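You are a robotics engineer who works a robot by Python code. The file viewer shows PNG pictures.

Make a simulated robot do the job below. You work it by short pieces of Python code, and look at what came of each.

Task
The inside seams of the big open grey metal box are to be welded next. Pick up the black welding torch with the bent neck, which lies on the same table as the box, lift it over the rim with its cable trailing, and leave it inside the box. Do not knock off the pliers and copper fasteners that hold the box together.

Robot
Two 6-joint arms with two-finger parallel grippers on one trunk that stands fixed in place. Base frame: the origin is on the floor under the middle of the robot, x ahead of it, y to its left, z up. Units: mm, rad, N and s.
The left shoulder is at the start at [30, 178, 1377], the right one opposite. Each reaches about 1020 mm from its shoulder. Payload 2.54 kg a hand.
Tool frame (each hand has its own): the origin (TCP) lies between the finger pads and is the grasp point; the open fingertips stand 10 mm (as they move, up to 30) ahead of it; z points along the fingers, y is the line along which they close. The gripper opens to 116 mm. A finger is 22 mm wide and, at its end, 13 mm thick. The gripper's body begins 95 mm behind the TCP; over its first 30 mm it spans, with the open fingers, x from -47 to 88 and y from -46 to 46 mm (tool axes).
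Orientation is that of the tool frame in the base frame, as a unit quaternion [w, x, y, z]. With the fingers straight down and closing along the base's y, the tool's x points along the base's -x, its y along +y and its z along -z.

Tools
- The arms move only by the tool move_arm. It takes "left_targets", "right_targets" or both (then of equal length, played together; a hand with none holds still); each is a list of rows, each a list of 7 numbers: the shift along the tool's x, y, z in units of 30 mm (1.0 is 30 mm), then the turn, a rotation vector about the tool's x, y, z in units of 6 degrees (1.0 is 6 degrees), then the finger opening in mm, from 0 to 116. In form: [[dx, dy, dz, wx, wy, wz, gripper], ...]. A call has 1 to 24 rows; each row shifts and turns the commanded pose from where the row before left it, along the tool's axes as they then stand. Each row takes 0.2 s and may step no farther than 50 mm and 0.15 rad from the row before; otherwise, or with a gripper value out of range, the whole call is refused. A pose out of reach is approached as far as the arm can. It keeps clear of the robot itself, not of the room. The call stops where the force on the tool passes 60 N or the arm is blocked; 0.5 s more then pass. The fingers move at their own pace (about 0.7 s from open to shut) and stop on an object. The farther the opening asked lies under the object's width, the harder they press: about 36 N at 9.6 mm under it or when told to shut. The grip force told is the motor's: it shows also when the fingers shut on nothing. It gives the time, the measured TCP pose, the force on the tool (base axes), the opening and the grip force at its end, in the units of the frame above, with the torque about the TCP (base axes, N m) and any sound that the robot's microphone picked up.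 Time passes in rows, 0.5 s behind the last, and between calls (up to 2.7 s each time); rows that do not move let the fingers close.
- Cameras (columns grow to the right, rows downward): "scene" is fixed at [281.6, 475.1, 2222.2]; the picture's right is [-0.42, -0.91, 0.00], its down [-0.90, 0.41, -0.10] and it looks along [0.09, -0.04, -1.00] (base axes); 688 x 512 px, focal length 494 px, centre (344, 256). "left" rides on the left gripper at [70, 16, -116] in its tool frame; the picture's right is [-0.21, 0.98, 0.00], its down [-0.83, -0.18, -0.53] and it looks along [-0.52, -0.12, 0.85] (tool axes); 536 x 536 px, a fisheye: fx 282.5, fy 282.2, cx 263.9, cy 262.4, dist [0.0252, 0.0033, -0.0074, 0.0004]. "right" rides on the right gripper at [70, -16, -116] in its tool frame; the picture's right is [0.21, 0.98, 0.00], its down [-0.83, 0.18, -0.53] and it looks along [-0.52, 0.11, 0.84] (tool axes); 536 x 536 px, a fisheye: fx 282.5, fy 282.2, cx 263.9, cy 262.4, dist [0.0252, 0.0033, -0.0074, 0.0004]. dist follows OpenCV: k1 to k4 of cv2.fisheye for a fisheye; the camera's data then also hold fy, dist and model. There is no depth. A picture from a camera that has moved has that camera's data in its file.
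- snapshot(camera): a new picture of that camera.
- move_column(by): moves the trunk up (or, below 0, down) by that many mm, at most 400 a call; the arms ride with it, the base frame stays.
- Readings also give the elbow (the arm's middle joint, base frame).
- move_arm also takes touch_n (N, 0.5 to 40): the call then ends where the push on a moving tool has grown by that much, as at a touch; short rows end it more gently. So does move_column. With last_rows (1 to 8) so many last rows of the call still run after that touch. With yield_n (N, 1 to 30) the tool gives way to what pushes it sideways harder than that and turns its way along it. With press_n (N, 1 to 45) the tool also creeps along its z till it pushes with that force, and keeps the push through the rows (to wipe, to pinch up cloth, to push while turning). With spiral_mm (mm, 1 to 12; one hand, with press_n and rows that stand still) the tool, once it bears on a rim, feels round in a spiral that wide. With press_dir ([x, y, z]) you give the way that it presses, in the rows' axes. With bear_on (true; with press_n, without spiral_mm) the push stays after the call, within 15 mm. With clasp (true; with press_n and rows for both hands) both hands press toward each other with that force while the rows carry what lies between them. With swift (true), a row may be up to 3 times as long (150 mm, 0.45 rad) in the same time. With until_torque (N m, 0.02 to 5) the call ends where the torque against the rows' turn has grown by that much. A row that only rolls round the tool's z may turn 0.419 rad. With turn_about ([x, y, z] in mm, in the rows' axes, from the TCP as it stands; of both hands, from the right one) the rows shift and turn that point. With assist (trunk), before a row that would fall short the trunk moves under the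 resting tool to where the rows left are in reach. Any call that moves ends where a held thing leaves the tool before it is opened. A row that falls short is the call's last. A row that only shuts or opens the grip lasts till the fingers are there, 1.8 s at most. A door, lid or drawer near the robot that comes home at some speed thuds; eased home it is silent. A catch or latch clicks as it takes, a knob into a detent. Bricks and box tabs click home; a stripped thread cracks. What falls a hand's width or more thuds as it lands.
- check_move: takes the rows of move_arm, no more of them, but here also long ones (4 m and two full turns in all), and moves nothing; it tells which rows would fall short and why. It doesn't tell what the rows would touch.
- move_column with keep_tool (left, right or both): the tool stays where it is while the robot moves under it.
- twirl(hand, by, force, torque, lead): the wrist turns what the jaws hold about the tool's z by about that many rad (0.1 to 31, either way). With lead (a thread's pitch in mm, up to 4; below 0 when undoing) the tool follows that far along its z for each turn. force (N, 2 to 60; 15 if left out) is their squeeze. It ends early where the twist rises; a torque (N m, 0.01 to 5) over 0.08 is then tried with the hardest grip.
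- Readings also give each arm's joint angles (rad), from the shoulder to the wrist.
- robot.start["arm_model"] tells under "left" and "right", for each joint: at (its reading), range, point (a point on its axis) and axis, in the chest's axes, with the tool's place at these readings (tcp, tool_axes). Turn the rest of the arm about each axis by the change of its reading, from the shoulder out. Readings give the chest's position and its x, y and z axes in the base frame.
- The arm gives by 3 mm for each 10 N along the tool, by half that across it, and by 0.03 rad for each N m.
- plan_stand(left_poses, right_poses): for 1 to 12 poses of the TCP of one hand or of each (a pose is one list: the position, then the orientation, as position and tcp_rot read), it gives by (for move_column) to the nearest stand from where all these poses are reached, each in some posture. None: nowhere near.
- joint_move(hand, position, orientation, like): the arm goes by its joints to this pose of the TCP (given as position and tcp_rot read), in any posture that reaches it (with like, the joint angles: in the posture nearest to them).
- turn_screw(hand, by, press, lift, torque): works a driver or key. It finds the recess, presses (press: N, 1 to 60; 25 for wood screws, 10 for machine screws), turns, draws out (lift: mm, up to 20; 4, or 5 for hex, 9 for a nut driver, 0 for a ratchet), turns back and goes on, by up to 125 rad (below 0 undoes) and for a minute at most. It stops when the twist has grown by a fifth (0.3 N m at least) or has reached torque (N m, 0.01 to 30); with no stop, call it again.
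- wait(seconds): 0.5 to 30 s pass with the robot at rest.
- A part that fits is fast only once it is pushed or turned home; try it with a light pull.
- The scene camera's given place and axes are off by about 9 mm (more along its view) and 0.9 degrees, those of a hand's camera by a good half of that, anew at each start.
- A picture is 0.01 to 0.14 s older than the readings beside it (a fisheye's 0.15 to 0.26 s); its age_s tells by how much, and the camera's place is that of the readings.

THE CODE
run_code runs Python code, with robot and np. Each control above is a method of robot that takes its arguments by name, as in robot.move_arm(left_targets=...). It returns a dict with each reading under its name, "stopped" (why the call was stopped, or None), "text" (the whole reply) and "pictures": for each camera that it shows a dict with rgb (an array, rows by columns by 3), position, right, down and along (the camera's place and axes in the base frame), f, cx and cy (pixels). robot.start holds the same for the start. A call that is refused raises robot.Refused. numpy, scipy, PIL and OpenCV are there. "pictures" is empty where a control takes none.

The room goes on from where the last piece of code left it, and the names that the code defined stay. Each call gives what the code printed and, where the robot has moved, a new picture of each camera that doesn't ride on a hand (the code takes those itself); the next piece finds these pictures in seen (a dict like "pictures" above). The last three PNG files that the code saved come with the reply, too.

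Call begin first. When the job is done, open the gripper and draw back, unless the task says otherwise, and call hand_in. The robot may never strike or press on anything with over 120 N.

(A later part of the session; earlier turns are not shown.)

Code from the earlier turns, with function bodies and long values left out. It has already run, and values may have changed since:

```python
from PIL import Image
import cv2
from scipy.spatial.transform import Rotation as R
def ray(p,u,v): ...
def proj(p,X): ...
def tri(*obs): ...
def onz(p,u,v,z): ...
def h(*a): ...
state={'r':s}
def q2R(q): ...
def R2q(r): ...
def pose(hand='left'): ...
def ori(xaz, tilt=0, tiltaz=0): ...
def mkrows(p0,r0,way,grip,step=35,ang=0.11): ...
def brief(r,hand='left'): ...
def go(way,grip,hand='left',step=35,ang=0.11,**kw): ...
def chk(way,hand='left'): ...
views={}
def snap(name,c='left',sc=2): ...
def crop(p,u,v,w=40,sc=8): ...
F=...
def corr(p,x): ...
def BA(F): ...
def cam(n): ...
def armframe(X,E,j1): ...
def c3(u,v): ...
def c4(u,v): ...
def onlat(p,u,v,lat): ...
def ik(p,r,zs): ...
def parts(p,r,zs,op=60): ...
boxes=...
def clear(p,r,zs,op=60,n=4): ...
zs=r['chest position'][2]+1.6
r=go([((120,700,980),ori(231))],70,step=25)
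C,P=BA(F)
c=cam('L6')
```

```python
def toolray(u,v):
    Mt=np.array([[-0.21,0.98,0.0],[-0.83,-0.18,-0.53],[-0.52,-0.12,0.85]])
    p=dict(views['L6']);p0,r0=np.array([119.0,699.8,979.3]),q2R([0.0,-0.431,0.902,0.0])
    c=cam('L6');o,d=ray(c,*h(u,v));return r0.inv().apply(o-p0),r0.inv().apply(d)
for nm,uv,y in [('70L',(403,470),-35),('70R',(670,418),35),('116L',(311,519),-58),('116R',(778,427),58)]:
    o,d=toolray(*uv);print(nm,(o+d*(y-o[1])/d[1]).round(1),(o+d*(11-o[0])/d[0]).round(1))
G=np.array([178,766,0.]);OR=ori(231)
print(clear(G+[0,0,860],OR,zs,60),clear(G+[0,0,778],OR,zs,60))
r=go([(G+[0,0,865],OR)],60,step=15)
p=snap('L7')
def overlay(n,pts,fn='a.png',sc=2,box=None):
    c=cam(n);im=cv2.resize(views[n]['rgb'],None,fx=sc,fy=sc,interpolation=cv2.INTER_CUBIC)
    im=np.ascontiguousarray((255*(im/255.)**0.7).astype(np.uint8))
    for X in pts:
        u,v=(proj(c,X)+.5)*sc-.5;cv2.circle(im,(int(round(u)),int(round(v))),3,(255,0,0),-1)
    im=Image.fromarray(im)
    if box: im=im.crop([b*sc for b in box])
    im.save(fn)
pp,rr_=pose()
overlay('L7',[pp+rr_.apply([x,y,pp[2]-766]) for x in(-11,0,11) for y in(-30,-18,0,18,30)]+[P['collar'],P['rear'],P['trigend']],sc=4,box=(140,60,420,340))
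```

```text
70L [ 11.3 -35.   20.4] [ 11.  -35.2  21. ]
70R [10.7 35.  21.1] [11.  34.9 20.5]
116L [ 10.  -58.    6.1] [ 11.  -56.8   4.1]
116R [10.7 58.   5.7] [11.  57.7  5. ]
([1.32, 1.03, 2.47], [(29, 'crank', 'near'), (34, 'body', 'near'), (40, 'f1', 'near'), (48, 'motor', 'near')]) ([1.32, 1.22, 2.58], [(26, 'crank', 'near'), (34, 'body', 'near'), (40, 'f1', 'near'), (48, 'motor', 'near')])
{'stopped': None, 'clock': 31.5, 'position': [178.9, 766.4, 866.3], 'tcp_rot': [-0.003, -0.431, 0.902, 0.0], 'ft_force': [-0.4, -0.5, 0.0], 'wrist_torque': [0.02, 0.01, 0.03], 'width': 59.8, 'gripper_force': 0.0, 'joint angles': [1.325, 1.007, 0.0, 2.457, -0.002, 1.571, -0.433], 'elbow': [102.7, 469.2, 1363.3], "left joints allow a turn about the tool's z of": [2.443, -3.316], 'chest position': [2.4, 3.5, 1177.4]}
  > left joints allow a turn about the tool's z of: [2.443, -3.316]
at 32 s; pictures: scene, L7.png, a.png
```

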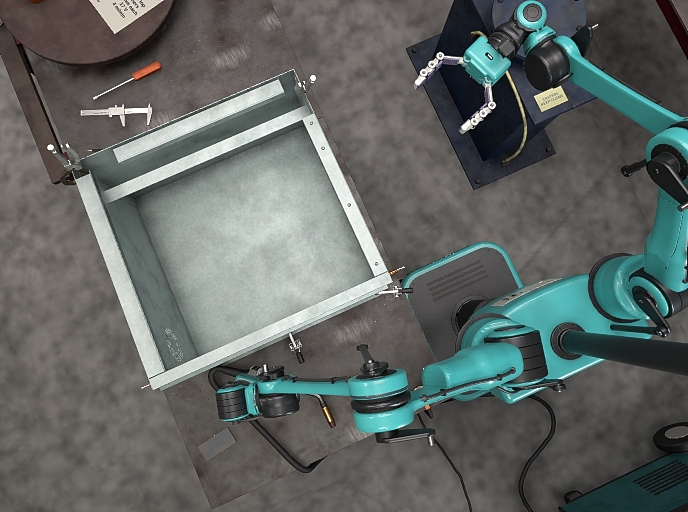

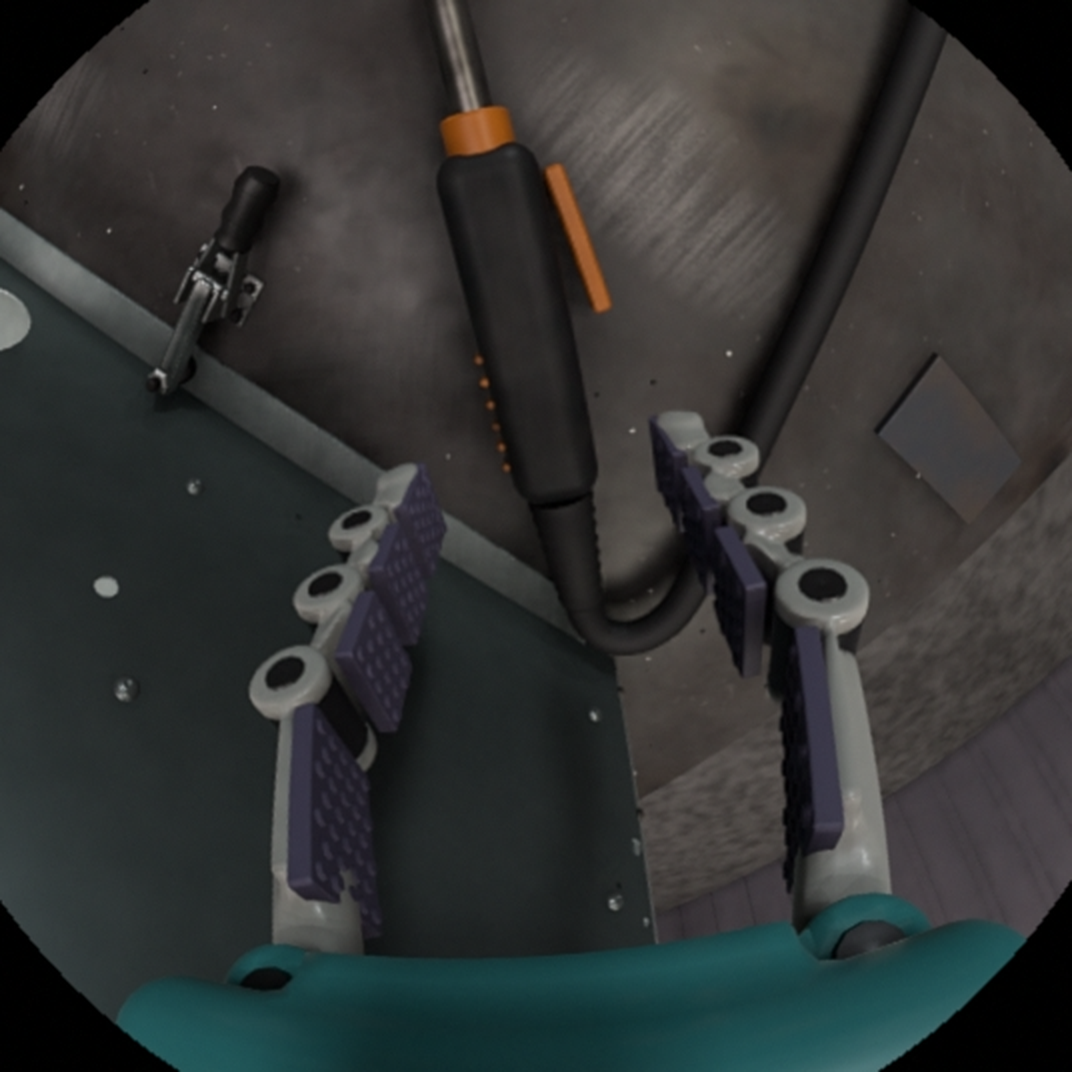

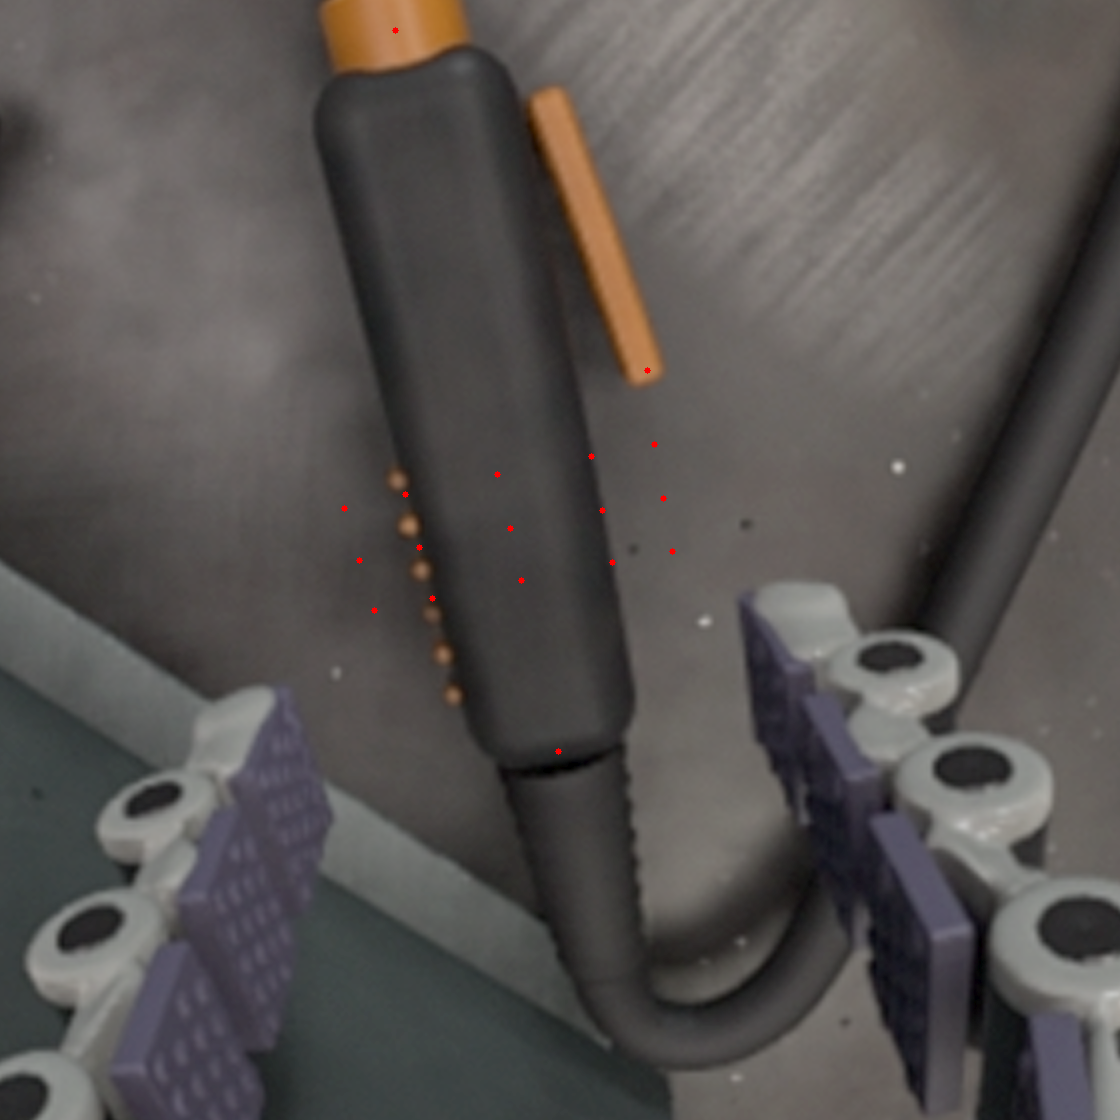

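```python
r=go([(G+[0,0,800],OR)],56,step=12,touch_n=6)
snap('L8')
if not r['stopped']:
    r=go([(G+[0,0,768],OR)],56,step=2,touch_n=3)
snap('L9')
```

```text
{'stopped': None, 'clock': 34.6, 'position': [177.7, 764.1, 798.5], 'tcp_rot': [0.0, -0.431, 0.902, 0.003], 'ft_force': [1.1, 0.5, 0.0], 'wrist_torque': [-0.03, -0.01, -0.01], 'width': 55.4, 'gripper_force': 0.1, 'joint angles': [1.325, 1.152, 0.0, 2.566, -0.002, 1.564, -0.433], 'elbow': [108.0, 493.3, 1321.5], "left joints allow a turn about the tool's z of": [2.443, -3.316], 'chest position': [2.9, 2.8, 1176.1]}
  > left joints allow a turn about the tool's z of: [2.443, -3.316]
{'stopped': "stopped in row 13 (left hand): the force on the tool changed by as much as was asked; the commanded pose now lies on the row's line, as far along as the tool got", 'clock': 37.8, 'position': [178.0, 768.4, 778.3], 'tcp_rot': [0.002, -0.428, 0.904, 0.0], 'ft_force': [0.0, 0.1, 0.5], 'wrist_torque': [0.03, 0.02, 0.01], 'width': 55.8, 'gripper_force': 0.4, 'joint angles': [1.328, 1.21, 0.0, 2.578, 0.005, 1.566, -0.445], 'elbow': [109.8, 498.5, 1304.8], "left joints allow a turn about the tool's z of": [2.443, -3.316], 'chest position': [2.8, 2.7, 1176.1]}
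  > left joints allow a turn about the tool's z of: [2.443, -3.316]
  > stopped in row 13 (left hand): the force on the tool changed by as much as was asked; the commanded pose now lies on the row's line, as far along as the tool got
at 38 s; pictures: scene, L8.png, L9.png
```

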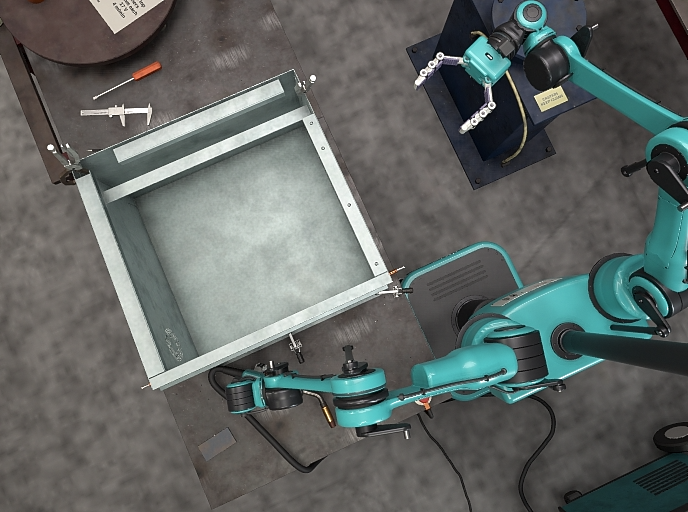

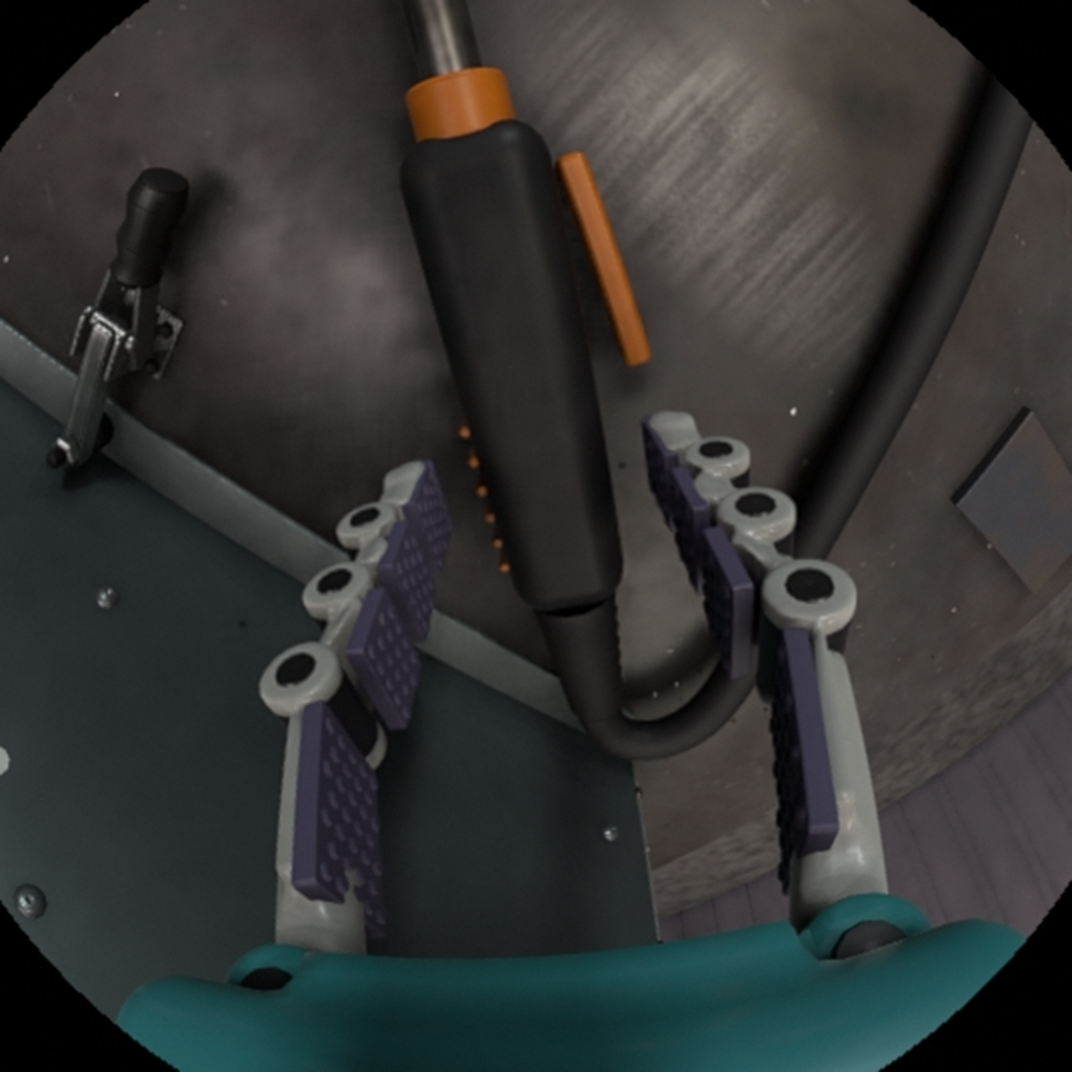

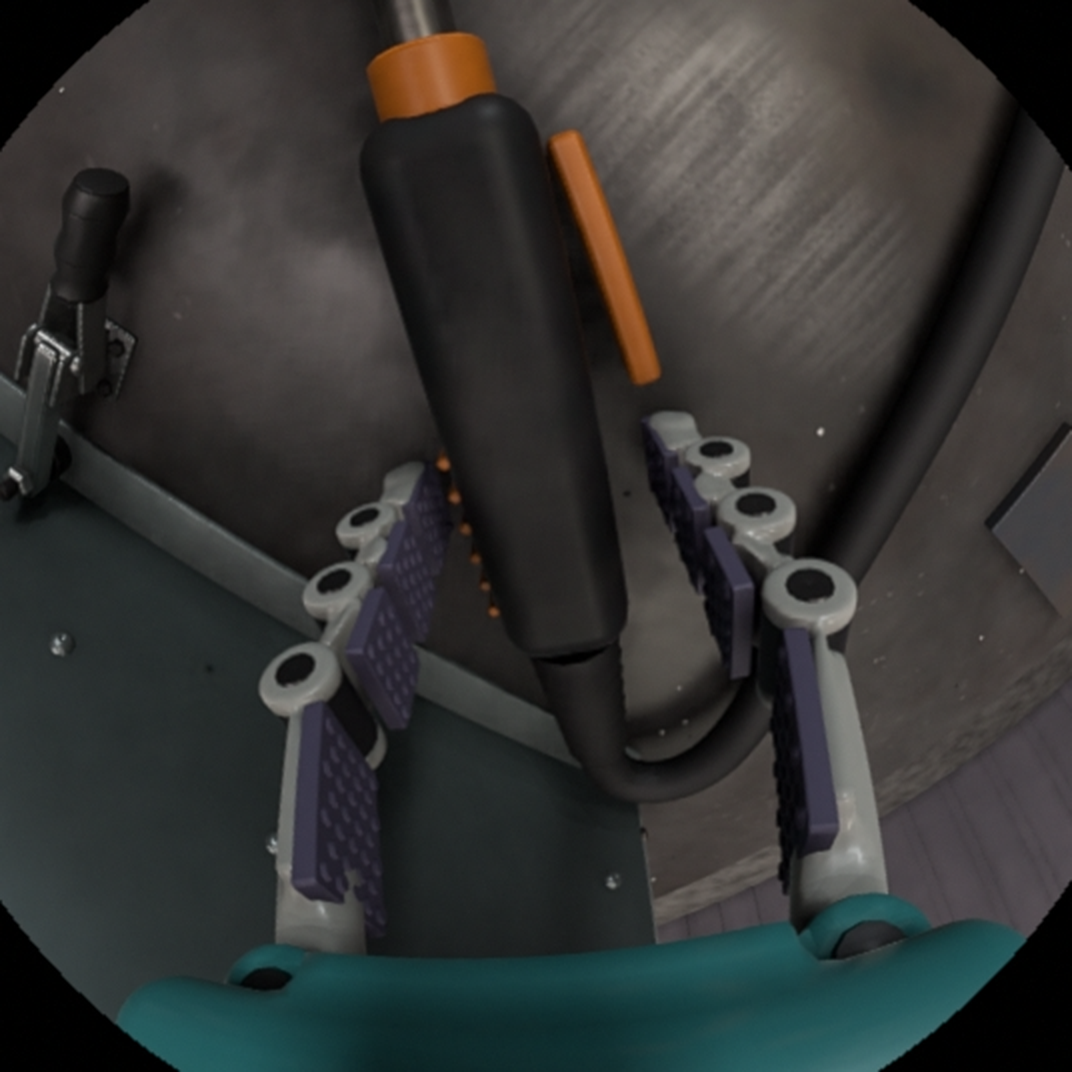

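```python
r=robot.move_arm(left_targets=[[0,-1.5/30,-2.5/30,0,0,0,56],[0,0,0,0,0,0,56],[0,0,0,0,0,0,44],[0,0,0,0,0,0,0],[0,0,0,0,0,0,0],[0,0,0,0,0,0,0]]);state['r']=r;brief(r)
snap('L10')
```

```text
{'stopped': None, 'clock': 39.7, 'position': [179.1, 766.6, 781.4], 'tcp_rot': [0.001, -0.432, 0.902, 0.0], 'ft_force': [-2.0, 0.0, 0.1], 'mean force': [-0.31, -0.1, 0.19], 'wrist_torque': [-0.11, 0.11, 0.02], 'width': 35.6, 'gripper_force': 36.0, 'joint angles': [1.326, 1.203, 0.0, 2.578, 0.003, 1.567, -0.435], 'elbow': [109.6, 496.2, 1305.1], "left joints allow a turn about the tool's z of": [2.443, -3.316], 'chest position': [2.8, 2.8, 1176.1]}
  > left joints allow a turn about the tool's z of: [2.443, -3.316]
at 40 s; pictures: scene, L10.png
```

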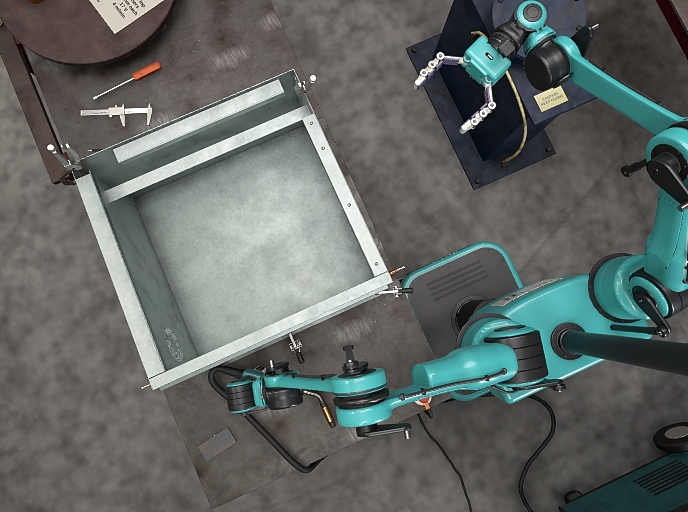

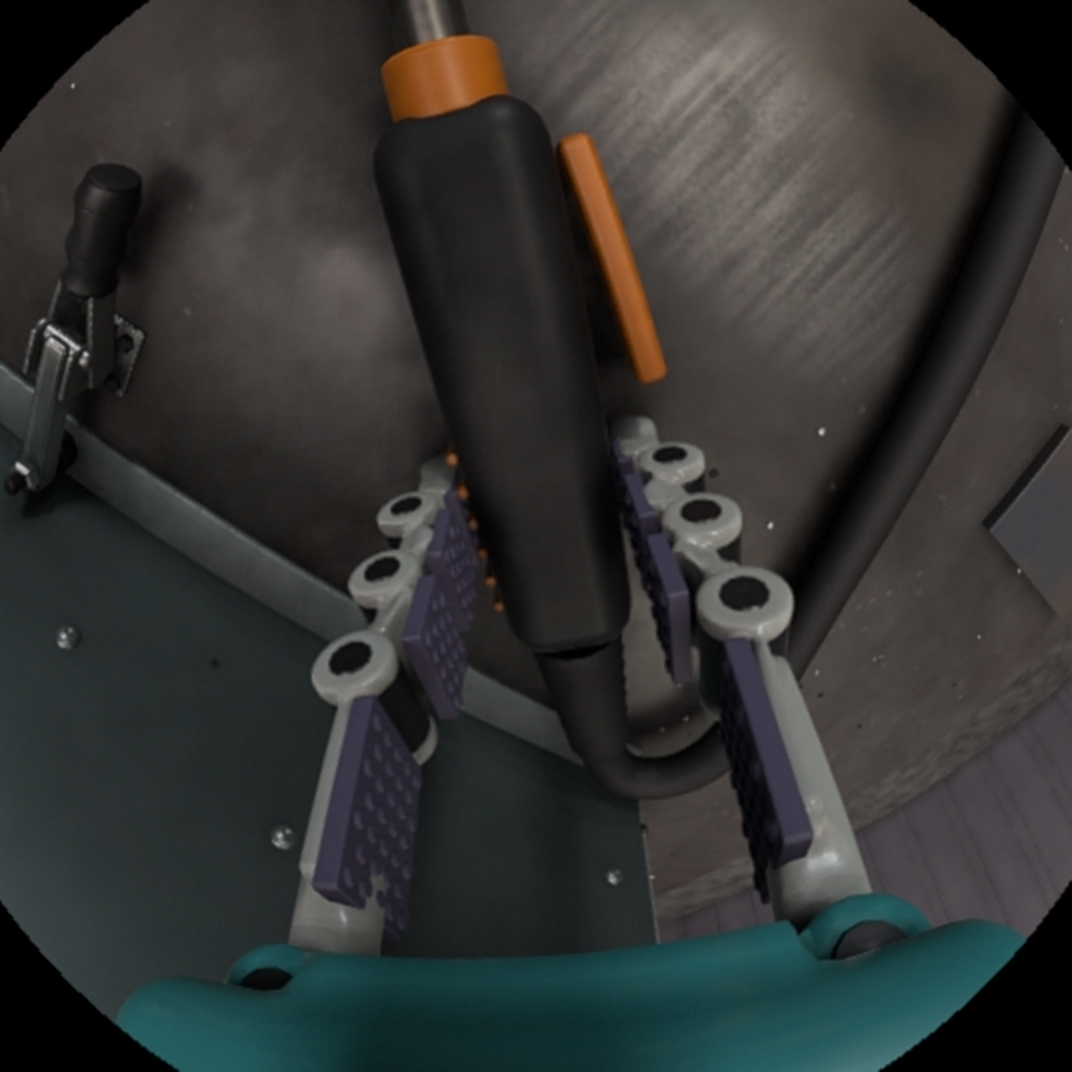

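```python
r=go([((177,766,795),OR),((165,760,835),OR)],0,step=6)
r=robot.wait(seconds=1);state['r']=r;brief(r)
snap('L11')
```

```text
{'stopped': None, 'clock': 42.4, 'position': [164.6, 761.6, 836.0], 'tcp_rot': [0.003, -0.429, 0.903, 0.0], 'ft_force': [-1.3, -0.7, -6.8], 'wrist_torque': [0.1, -0.14, 0.15], 'width': 35.6, 'gripper_force': 36.0, 'joint angles': [1.349, 1.056, 0.0, 2.534, 0.007, 1.566, -0.461], 'elbow': [97.2, 480.1, 1355.3], "left joints allow a turn about the tool's z of": [2.443, -3.316], 'chest position': [2.8, 3.2, 1176.1]}
  > left joints allow a turn about the tool's z of: [2.443, -3.316]
{'stopped': None, 'clock': 43.6, 'position': [164.7, 761.8, 835.9], 'tcp_rot': [0.003, -0.429, 0.903, 0.0], 'ft_force': [-1.6, -0.7, -7.3], 'mean force': [-1.56, -0.39, -6.89], 'wrist_torque': [0.02, -0.15, 0.13], 'width': 35.6, 'gripper_force': 35.6, 'joint angles': [1.349, 1.056, 0.0, 2.534, 0.007, 1.566, -0.461], 'elbow': [97.2, 480.1, 1355.3], 'chest position': [2.6, 3.4, 1177.1]}
at 44 s; pictures: scene, L11.png
```

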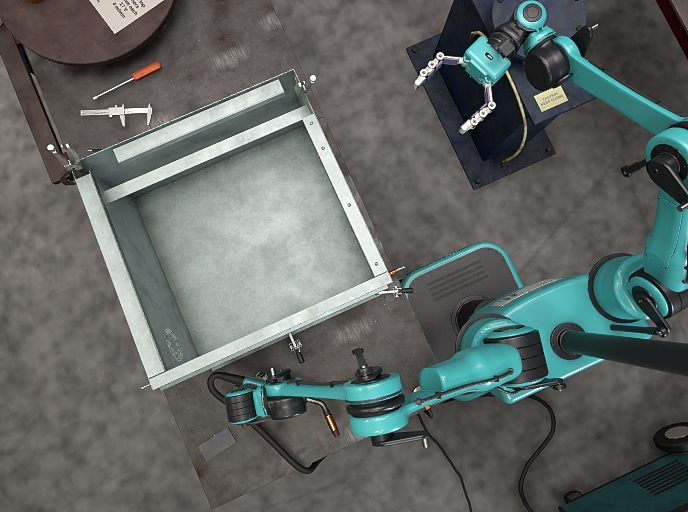

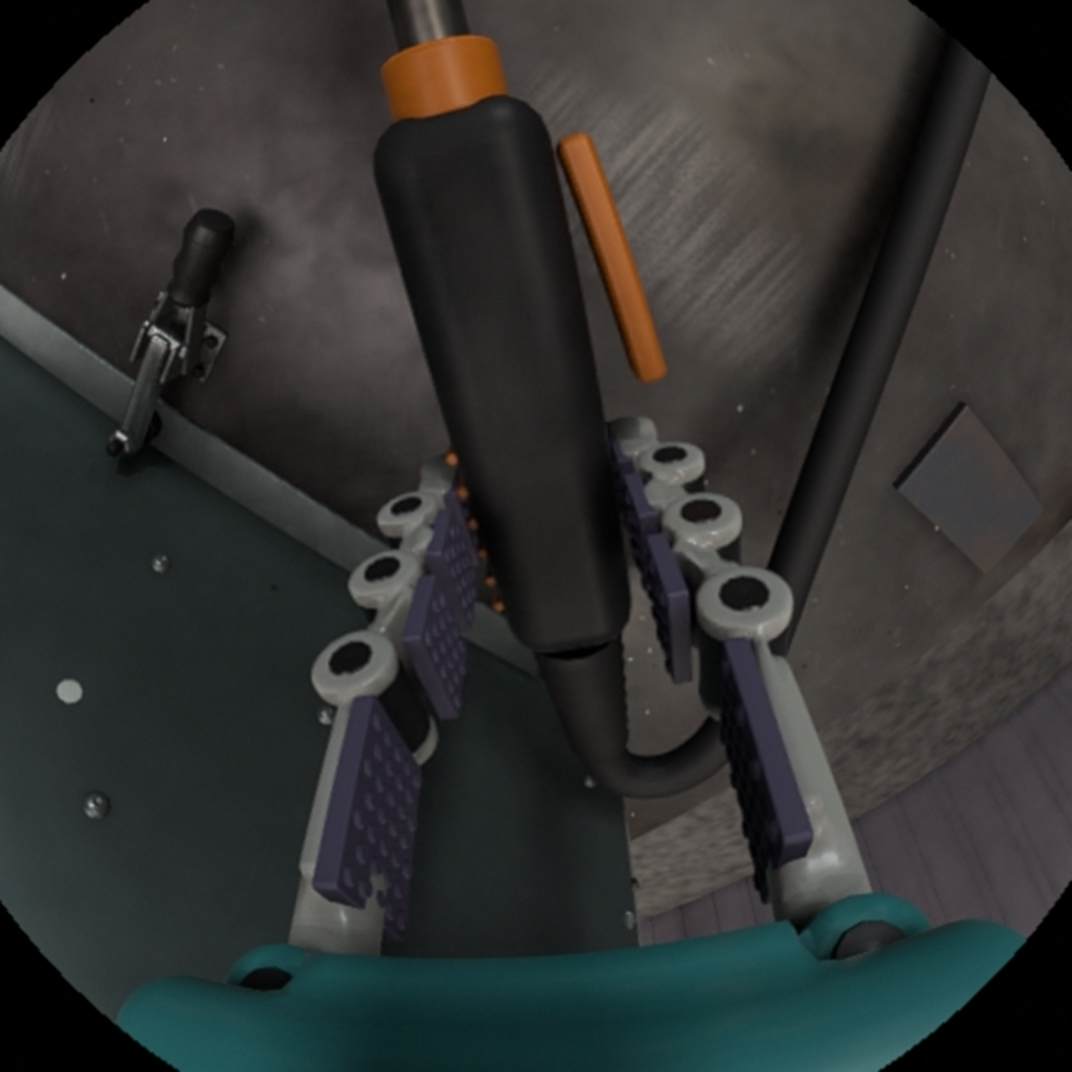

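```python
r=go([((130,740,900),ori(240)),((110,725,980),ori(265))],0,step=10,ang=0.05)
snap('L12')
```

```text
{'stopped': None, 'clock': 47.5, 'position': [110.3, 725.4, 978.1], 'tcp_rot': [-0.003, -0.678, 0.735, -0.003], 'ft_force': [-1.9, -0.6, -7.5], 'wrist_torque': [-0.08, -0.13, 0.22], 'width': 35.6, 'gripper_force': 35.4, 'joint angles': [1.431, 0.668, 0.0, 2.349, 0.003, 1.576, 0.059], 'elbow': [61.5, 389.7, 1455.1], "left joints allow a turn about the tool's z of": [2.967, -2.967], 'chest position': [2.2, 3.1, 1177.1]}
  > left joints allow a turn about the tool's z of: [2.967, -2.967]
at 48 s; pictures: scene, L12.png
```

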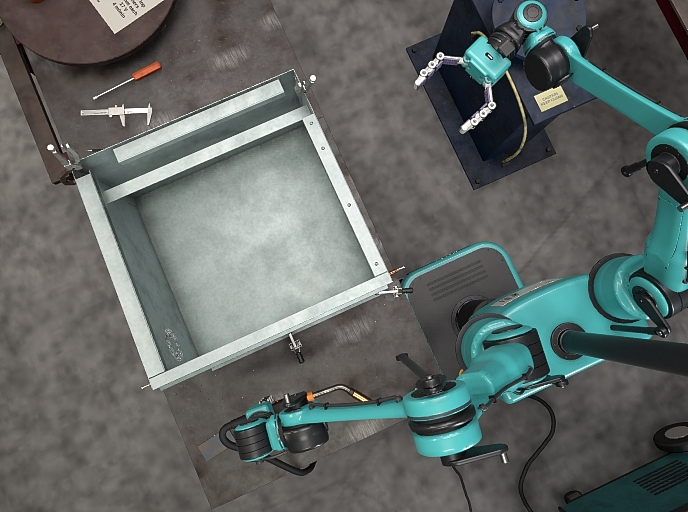

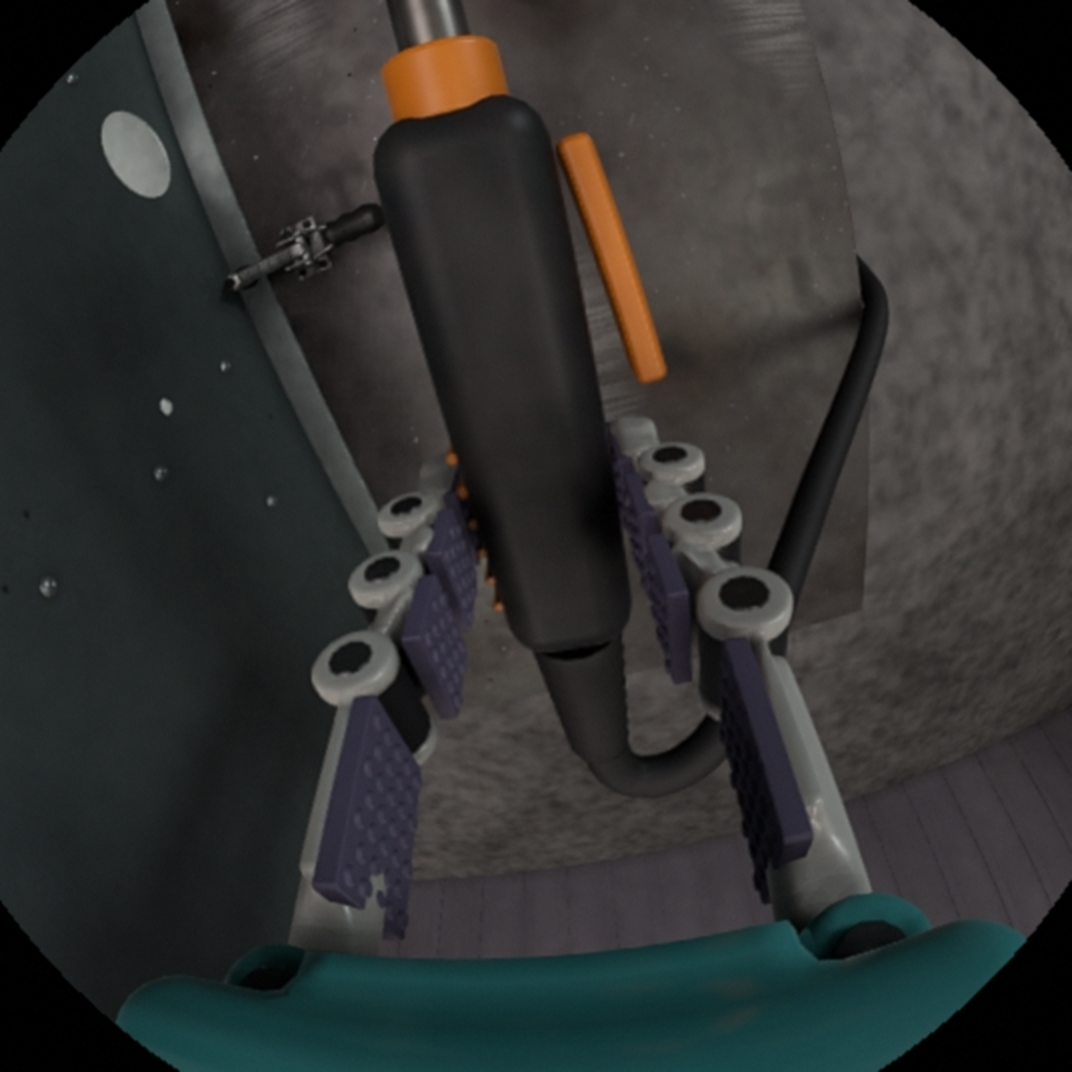

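```python
r=robot.move_column(by=150);state['r']=r;brief(r)
if not r['stopped'] and np.linalg.norm(r['left_ft_force'])<14:
    r=robot.move_column(by=150);state['r']=r;brief(r)
brief(r,'right')
snap('L13');snap('R13','right')
```

```text
{'stopped': None, 'clock': 50.0, 'position': [109.6, 726.1, 1128.8], 'tcp_rot': [-0.008, -0.68, 0.733, -0.007], 'ft_force': [-2.1, -1.1, -10.8], 'wrist_torque': [-0.5, -0.05, 0.32], 'width': 35.6, 'gripper_force': 35.5, 'joint angles': [1.431, 0.67, 0.0, 2.34, 0.003, 1.59, 0.063], 'elbow': [57.3, 394.4, 1601.3], 'chest position': [3.5, 4.1, 1324.9]}
{'stopped': None, 'clock': 52.7, 'position': [109.4, 726.3, 1276.5], 'tcp_rot': [-0.014, -0.679, 0.734, -0.009], 'ft_force': [-3.3, -1.1, -13.6], 'wrist_torque': [-0.81, 0.18, 0.36], 'width': 35.9, 'gripper_force': 35.9, 'joint angles': [1.429, 0.677, 0.0, 2.339, -0.002, 1.599, 0.065], 'elbow': [60.7, 398.3, 1751.4], 'chest position': [3.2, 5.2, 1475.8]}
{'stopped': None, 'clock': 52.7, 'position': [559.5, 119.7, 1551.2], 'tcp_rot': [-0.572, 0.41, 0.59, 0.397], 'ft_force': [-0.2, -0.1, -0.7], 'wrist_torque': [0.0, -0.02, -0.02], 'width': 115.8, 'gripper_force': 0.1, 'joint angles': [-0.103, 0.744, 0.0, 2.14, 1.539, 1.824, 1.56], 'elbow': [269.2, -156.4, 1736.7], 'chest position': [3.2, 5.2, 1475.8]}
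at 53 s; pictures: scene, L13.png, R13.png
```

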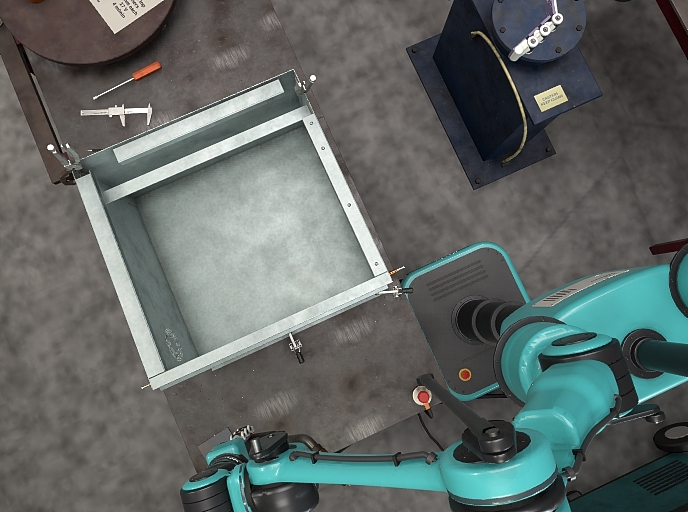

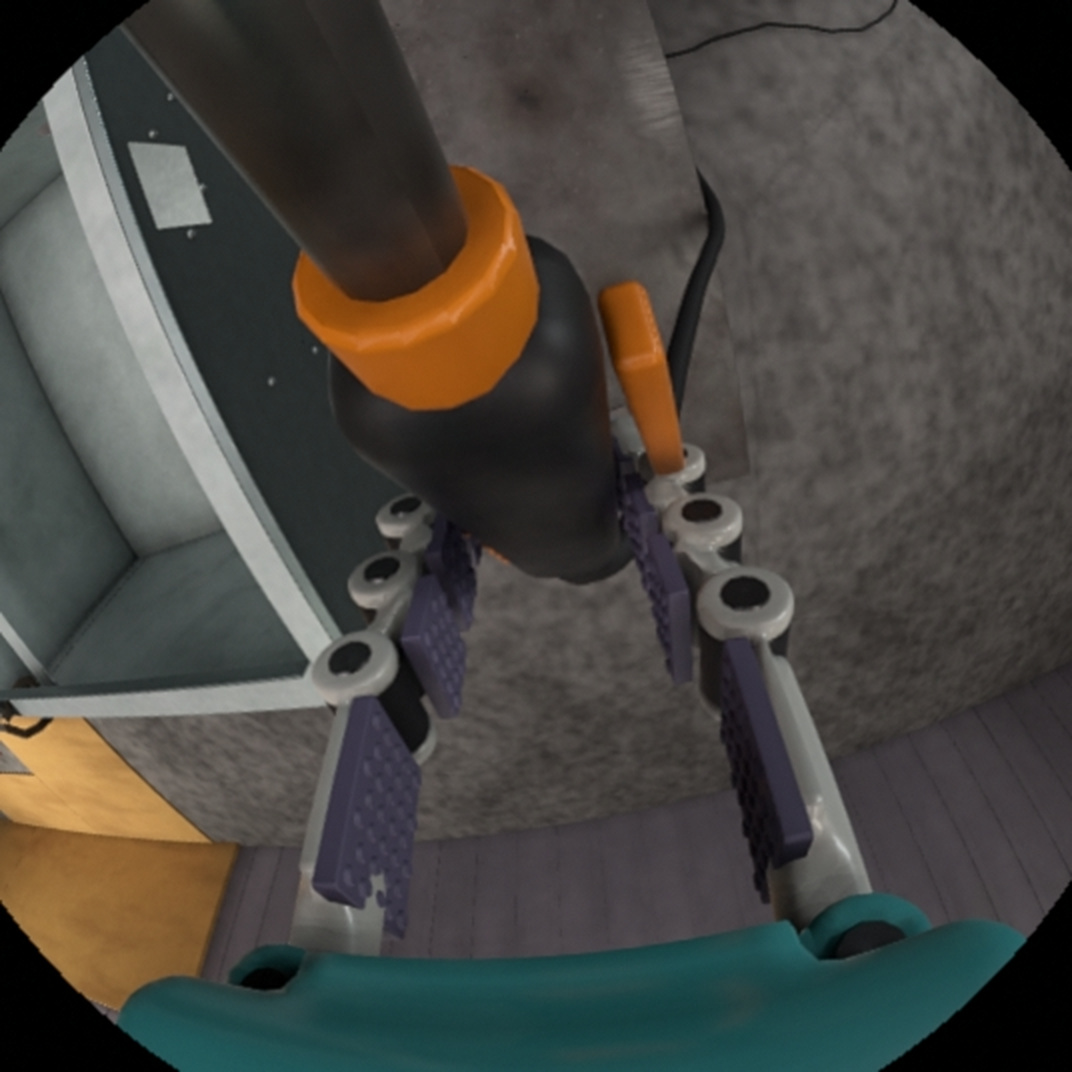

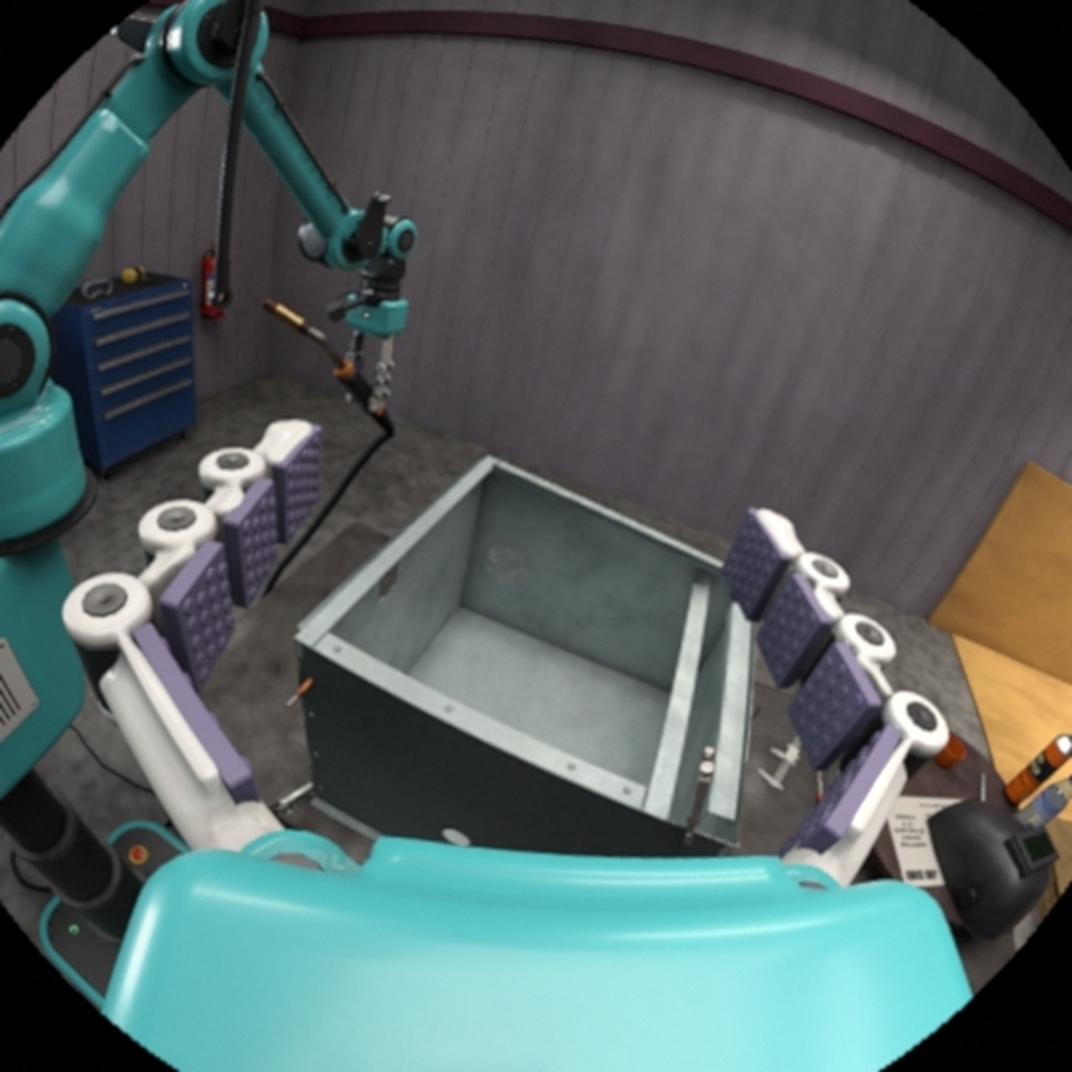

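```python
r=robot.wait(seconds=3);state['r']=r;brief(r)
snap('L14');snap('R14','right')
Image.fromarray(views['R14']['rgb']).crop((100,110,260,320)).resize((960,1260),Image.BICUBIC).point(lambda v:min(255,int(v*1.6))).save('a.png')
pp,rr_=pose()
X,e=tri((cam('L14'),*h(410,300)),(cam('R14'),*h(344,371)));print(X,e,rr_.inv().apply(X-pp))
```

```text
{'stopped': None, 'clock': 56.3, 'position': [109.3, 726.0, 1277.8], 'tcp_rot': [-0.013, -0.679, 0.734, -0.009], 'ft_force': [-3.0, -1.4, -11.6], 'mean force': [-3.11, -1.86, -12.91], 'wrist_torque': [-0.76, 0.2, 0.32], 'width': 35.9, 'gripper_force': 35.9, 'joint angles': [1.429, 0.675, 0.0, 2.337, -0.002, 1.597, 0.065], 'elbow': [60.7, 398.3, 1751.4], 'chest position': [3.0, 5.0, 1475.9]}
[ 108.1  666.2 1317.1] [1.2, 1.2] [ 60.91358766  -3.28148737 -37.42641686]
at 56 s; pictures: scene, L14.png, R14.png, a.png
```

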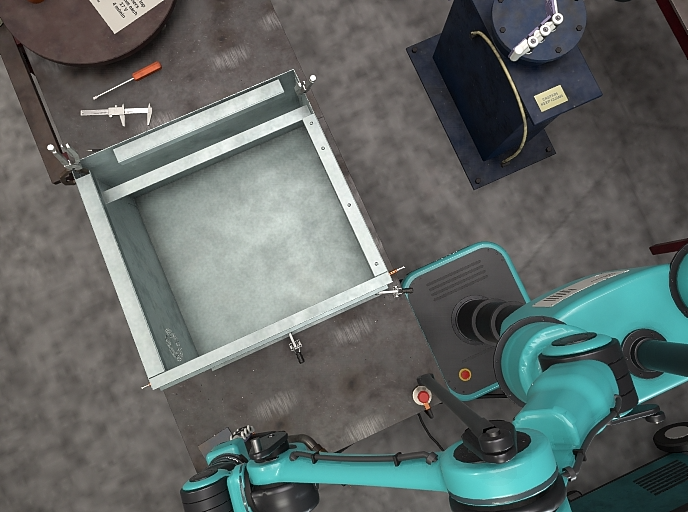

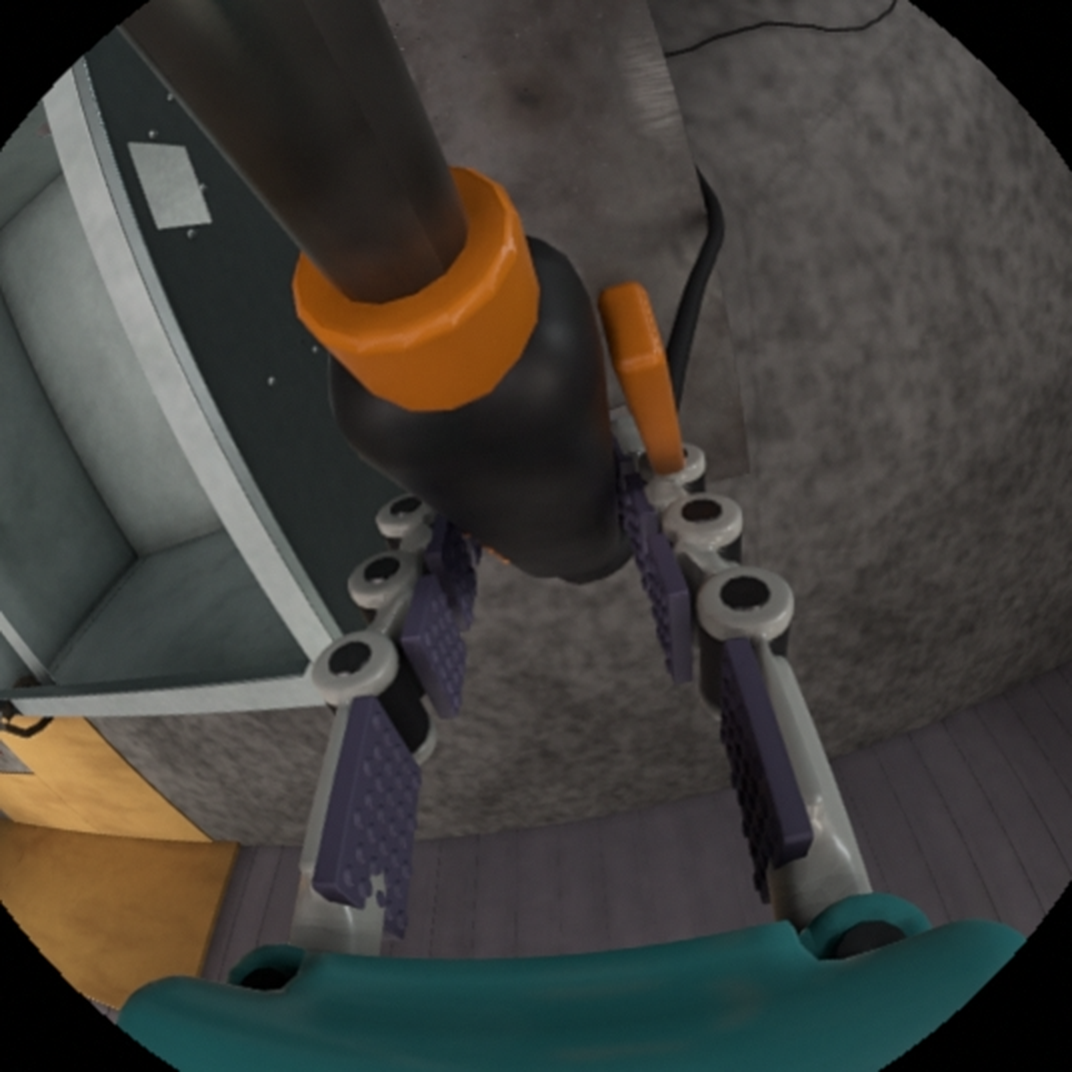

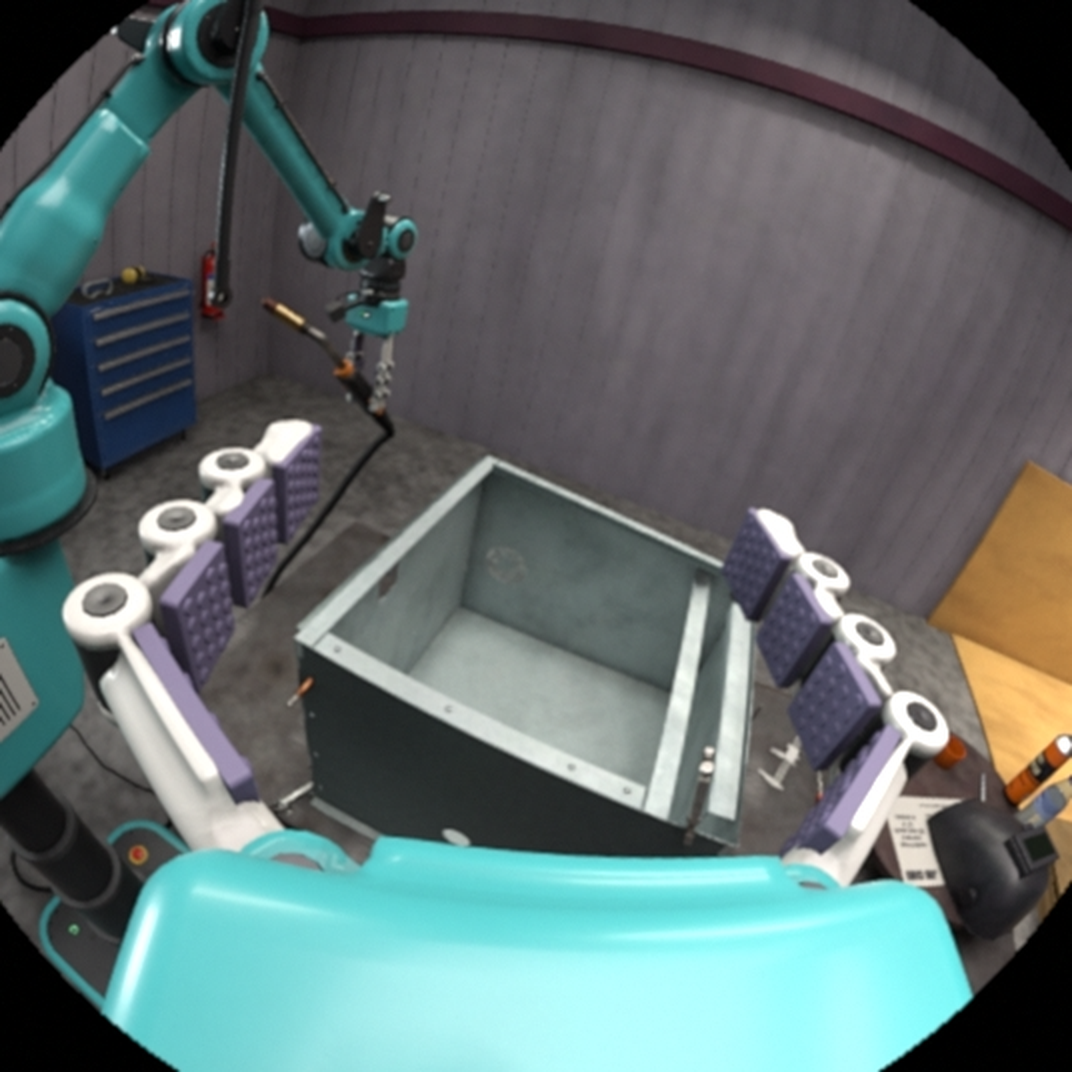

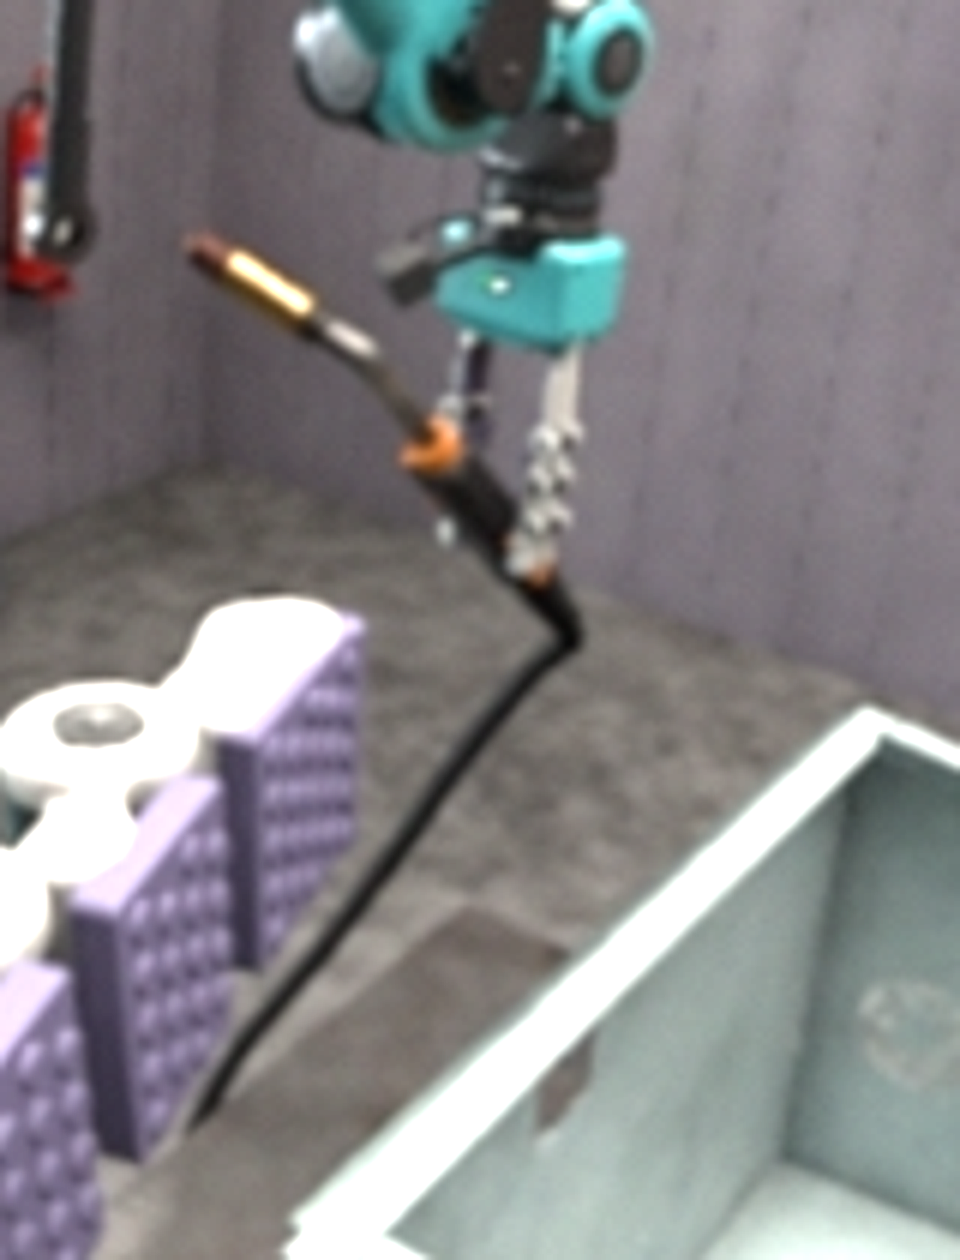

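```python
r=go([((120,720,1280),ori(300)),((160,710,1285),ori(340))],0,step=10,ang=0.06)
r=robot.wait(seconds=1);state['r']=r;brief(r)
snap('L15');snap('R15','right')
for nm,a,b in [('brace near R',(310,116),(671,817)),('brace near L',(107,203),(694,582))]:
    print(nm,tri((cam('S0'),*a),(cam('R14'),*h(*b))))
print(onz(cam('S0'),*h(619,232),1100),onz(cam('S0'),*h(216,407),1100),onz(cam('R14'),*h(645,808),1100),onz(cam('R14'),*h(694,582),1100))
```

```text
{'stopped': None, 'clock': 61.4, 'position': [158.8, 711.0, 1284.5], 'tcp_rot': [-0.011, 0.984, -0.18, 0.004], 'ft_force': [-1.9, 0.2, -10.7], 'wrist_torque': [-0.03, -0.17, 0.06], 'width': 35.9, 'gripper_force': 36.1, 'joint angles': [1.339, 0.623, 0.0, 2.358, 0.007, 1.545, 1.442], 'elbow': [77.8, 379.4, 1765.1], "left joints allow a turn about the tool's z of": [4.363, -1.571], 'chest position': [3.5, 4.9, 1475.9]}
  > left joints allow a turn about the tool's z of: [4.363, -1.571]
{'stopped': None, 'clock': 62.4, 'position': [158.5, 711.0, 1284.6], 'tcp_rot': [-0.011, 0.984, -0.179, 0.004], 'ft_force': [-1.8, 0.7, -11.4], 'mean force': [-1.61, -0.38, -11.17], 'wrist_torque': [-0.03, -0.21, 0.08], 'width': 35.9, 'gripper_force': 35.9, 'joint angles': [1.339, 0.623, 0.0, 2.358, 0.009, 1.545, 1.443], 'elbow': [77.8, 379.4, 1765.1], 'chest position': [3.4, 4.8, 1475.9]}
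brace near R (array([ 727.4,  357.9, 1097.2]), [19.0, 19.0])
brace near L (array([ 719.6,  875.9, 1059.8]), [0.7, 0.7])
[ 707.4  358.4 1100. ] [ 702.3  860.3 1100. ] [ 714.9  361.4 1100. ] [ 710.8  814.9 1100. ]
at 62 s; pictures: scene, L15.png, R15.png
```

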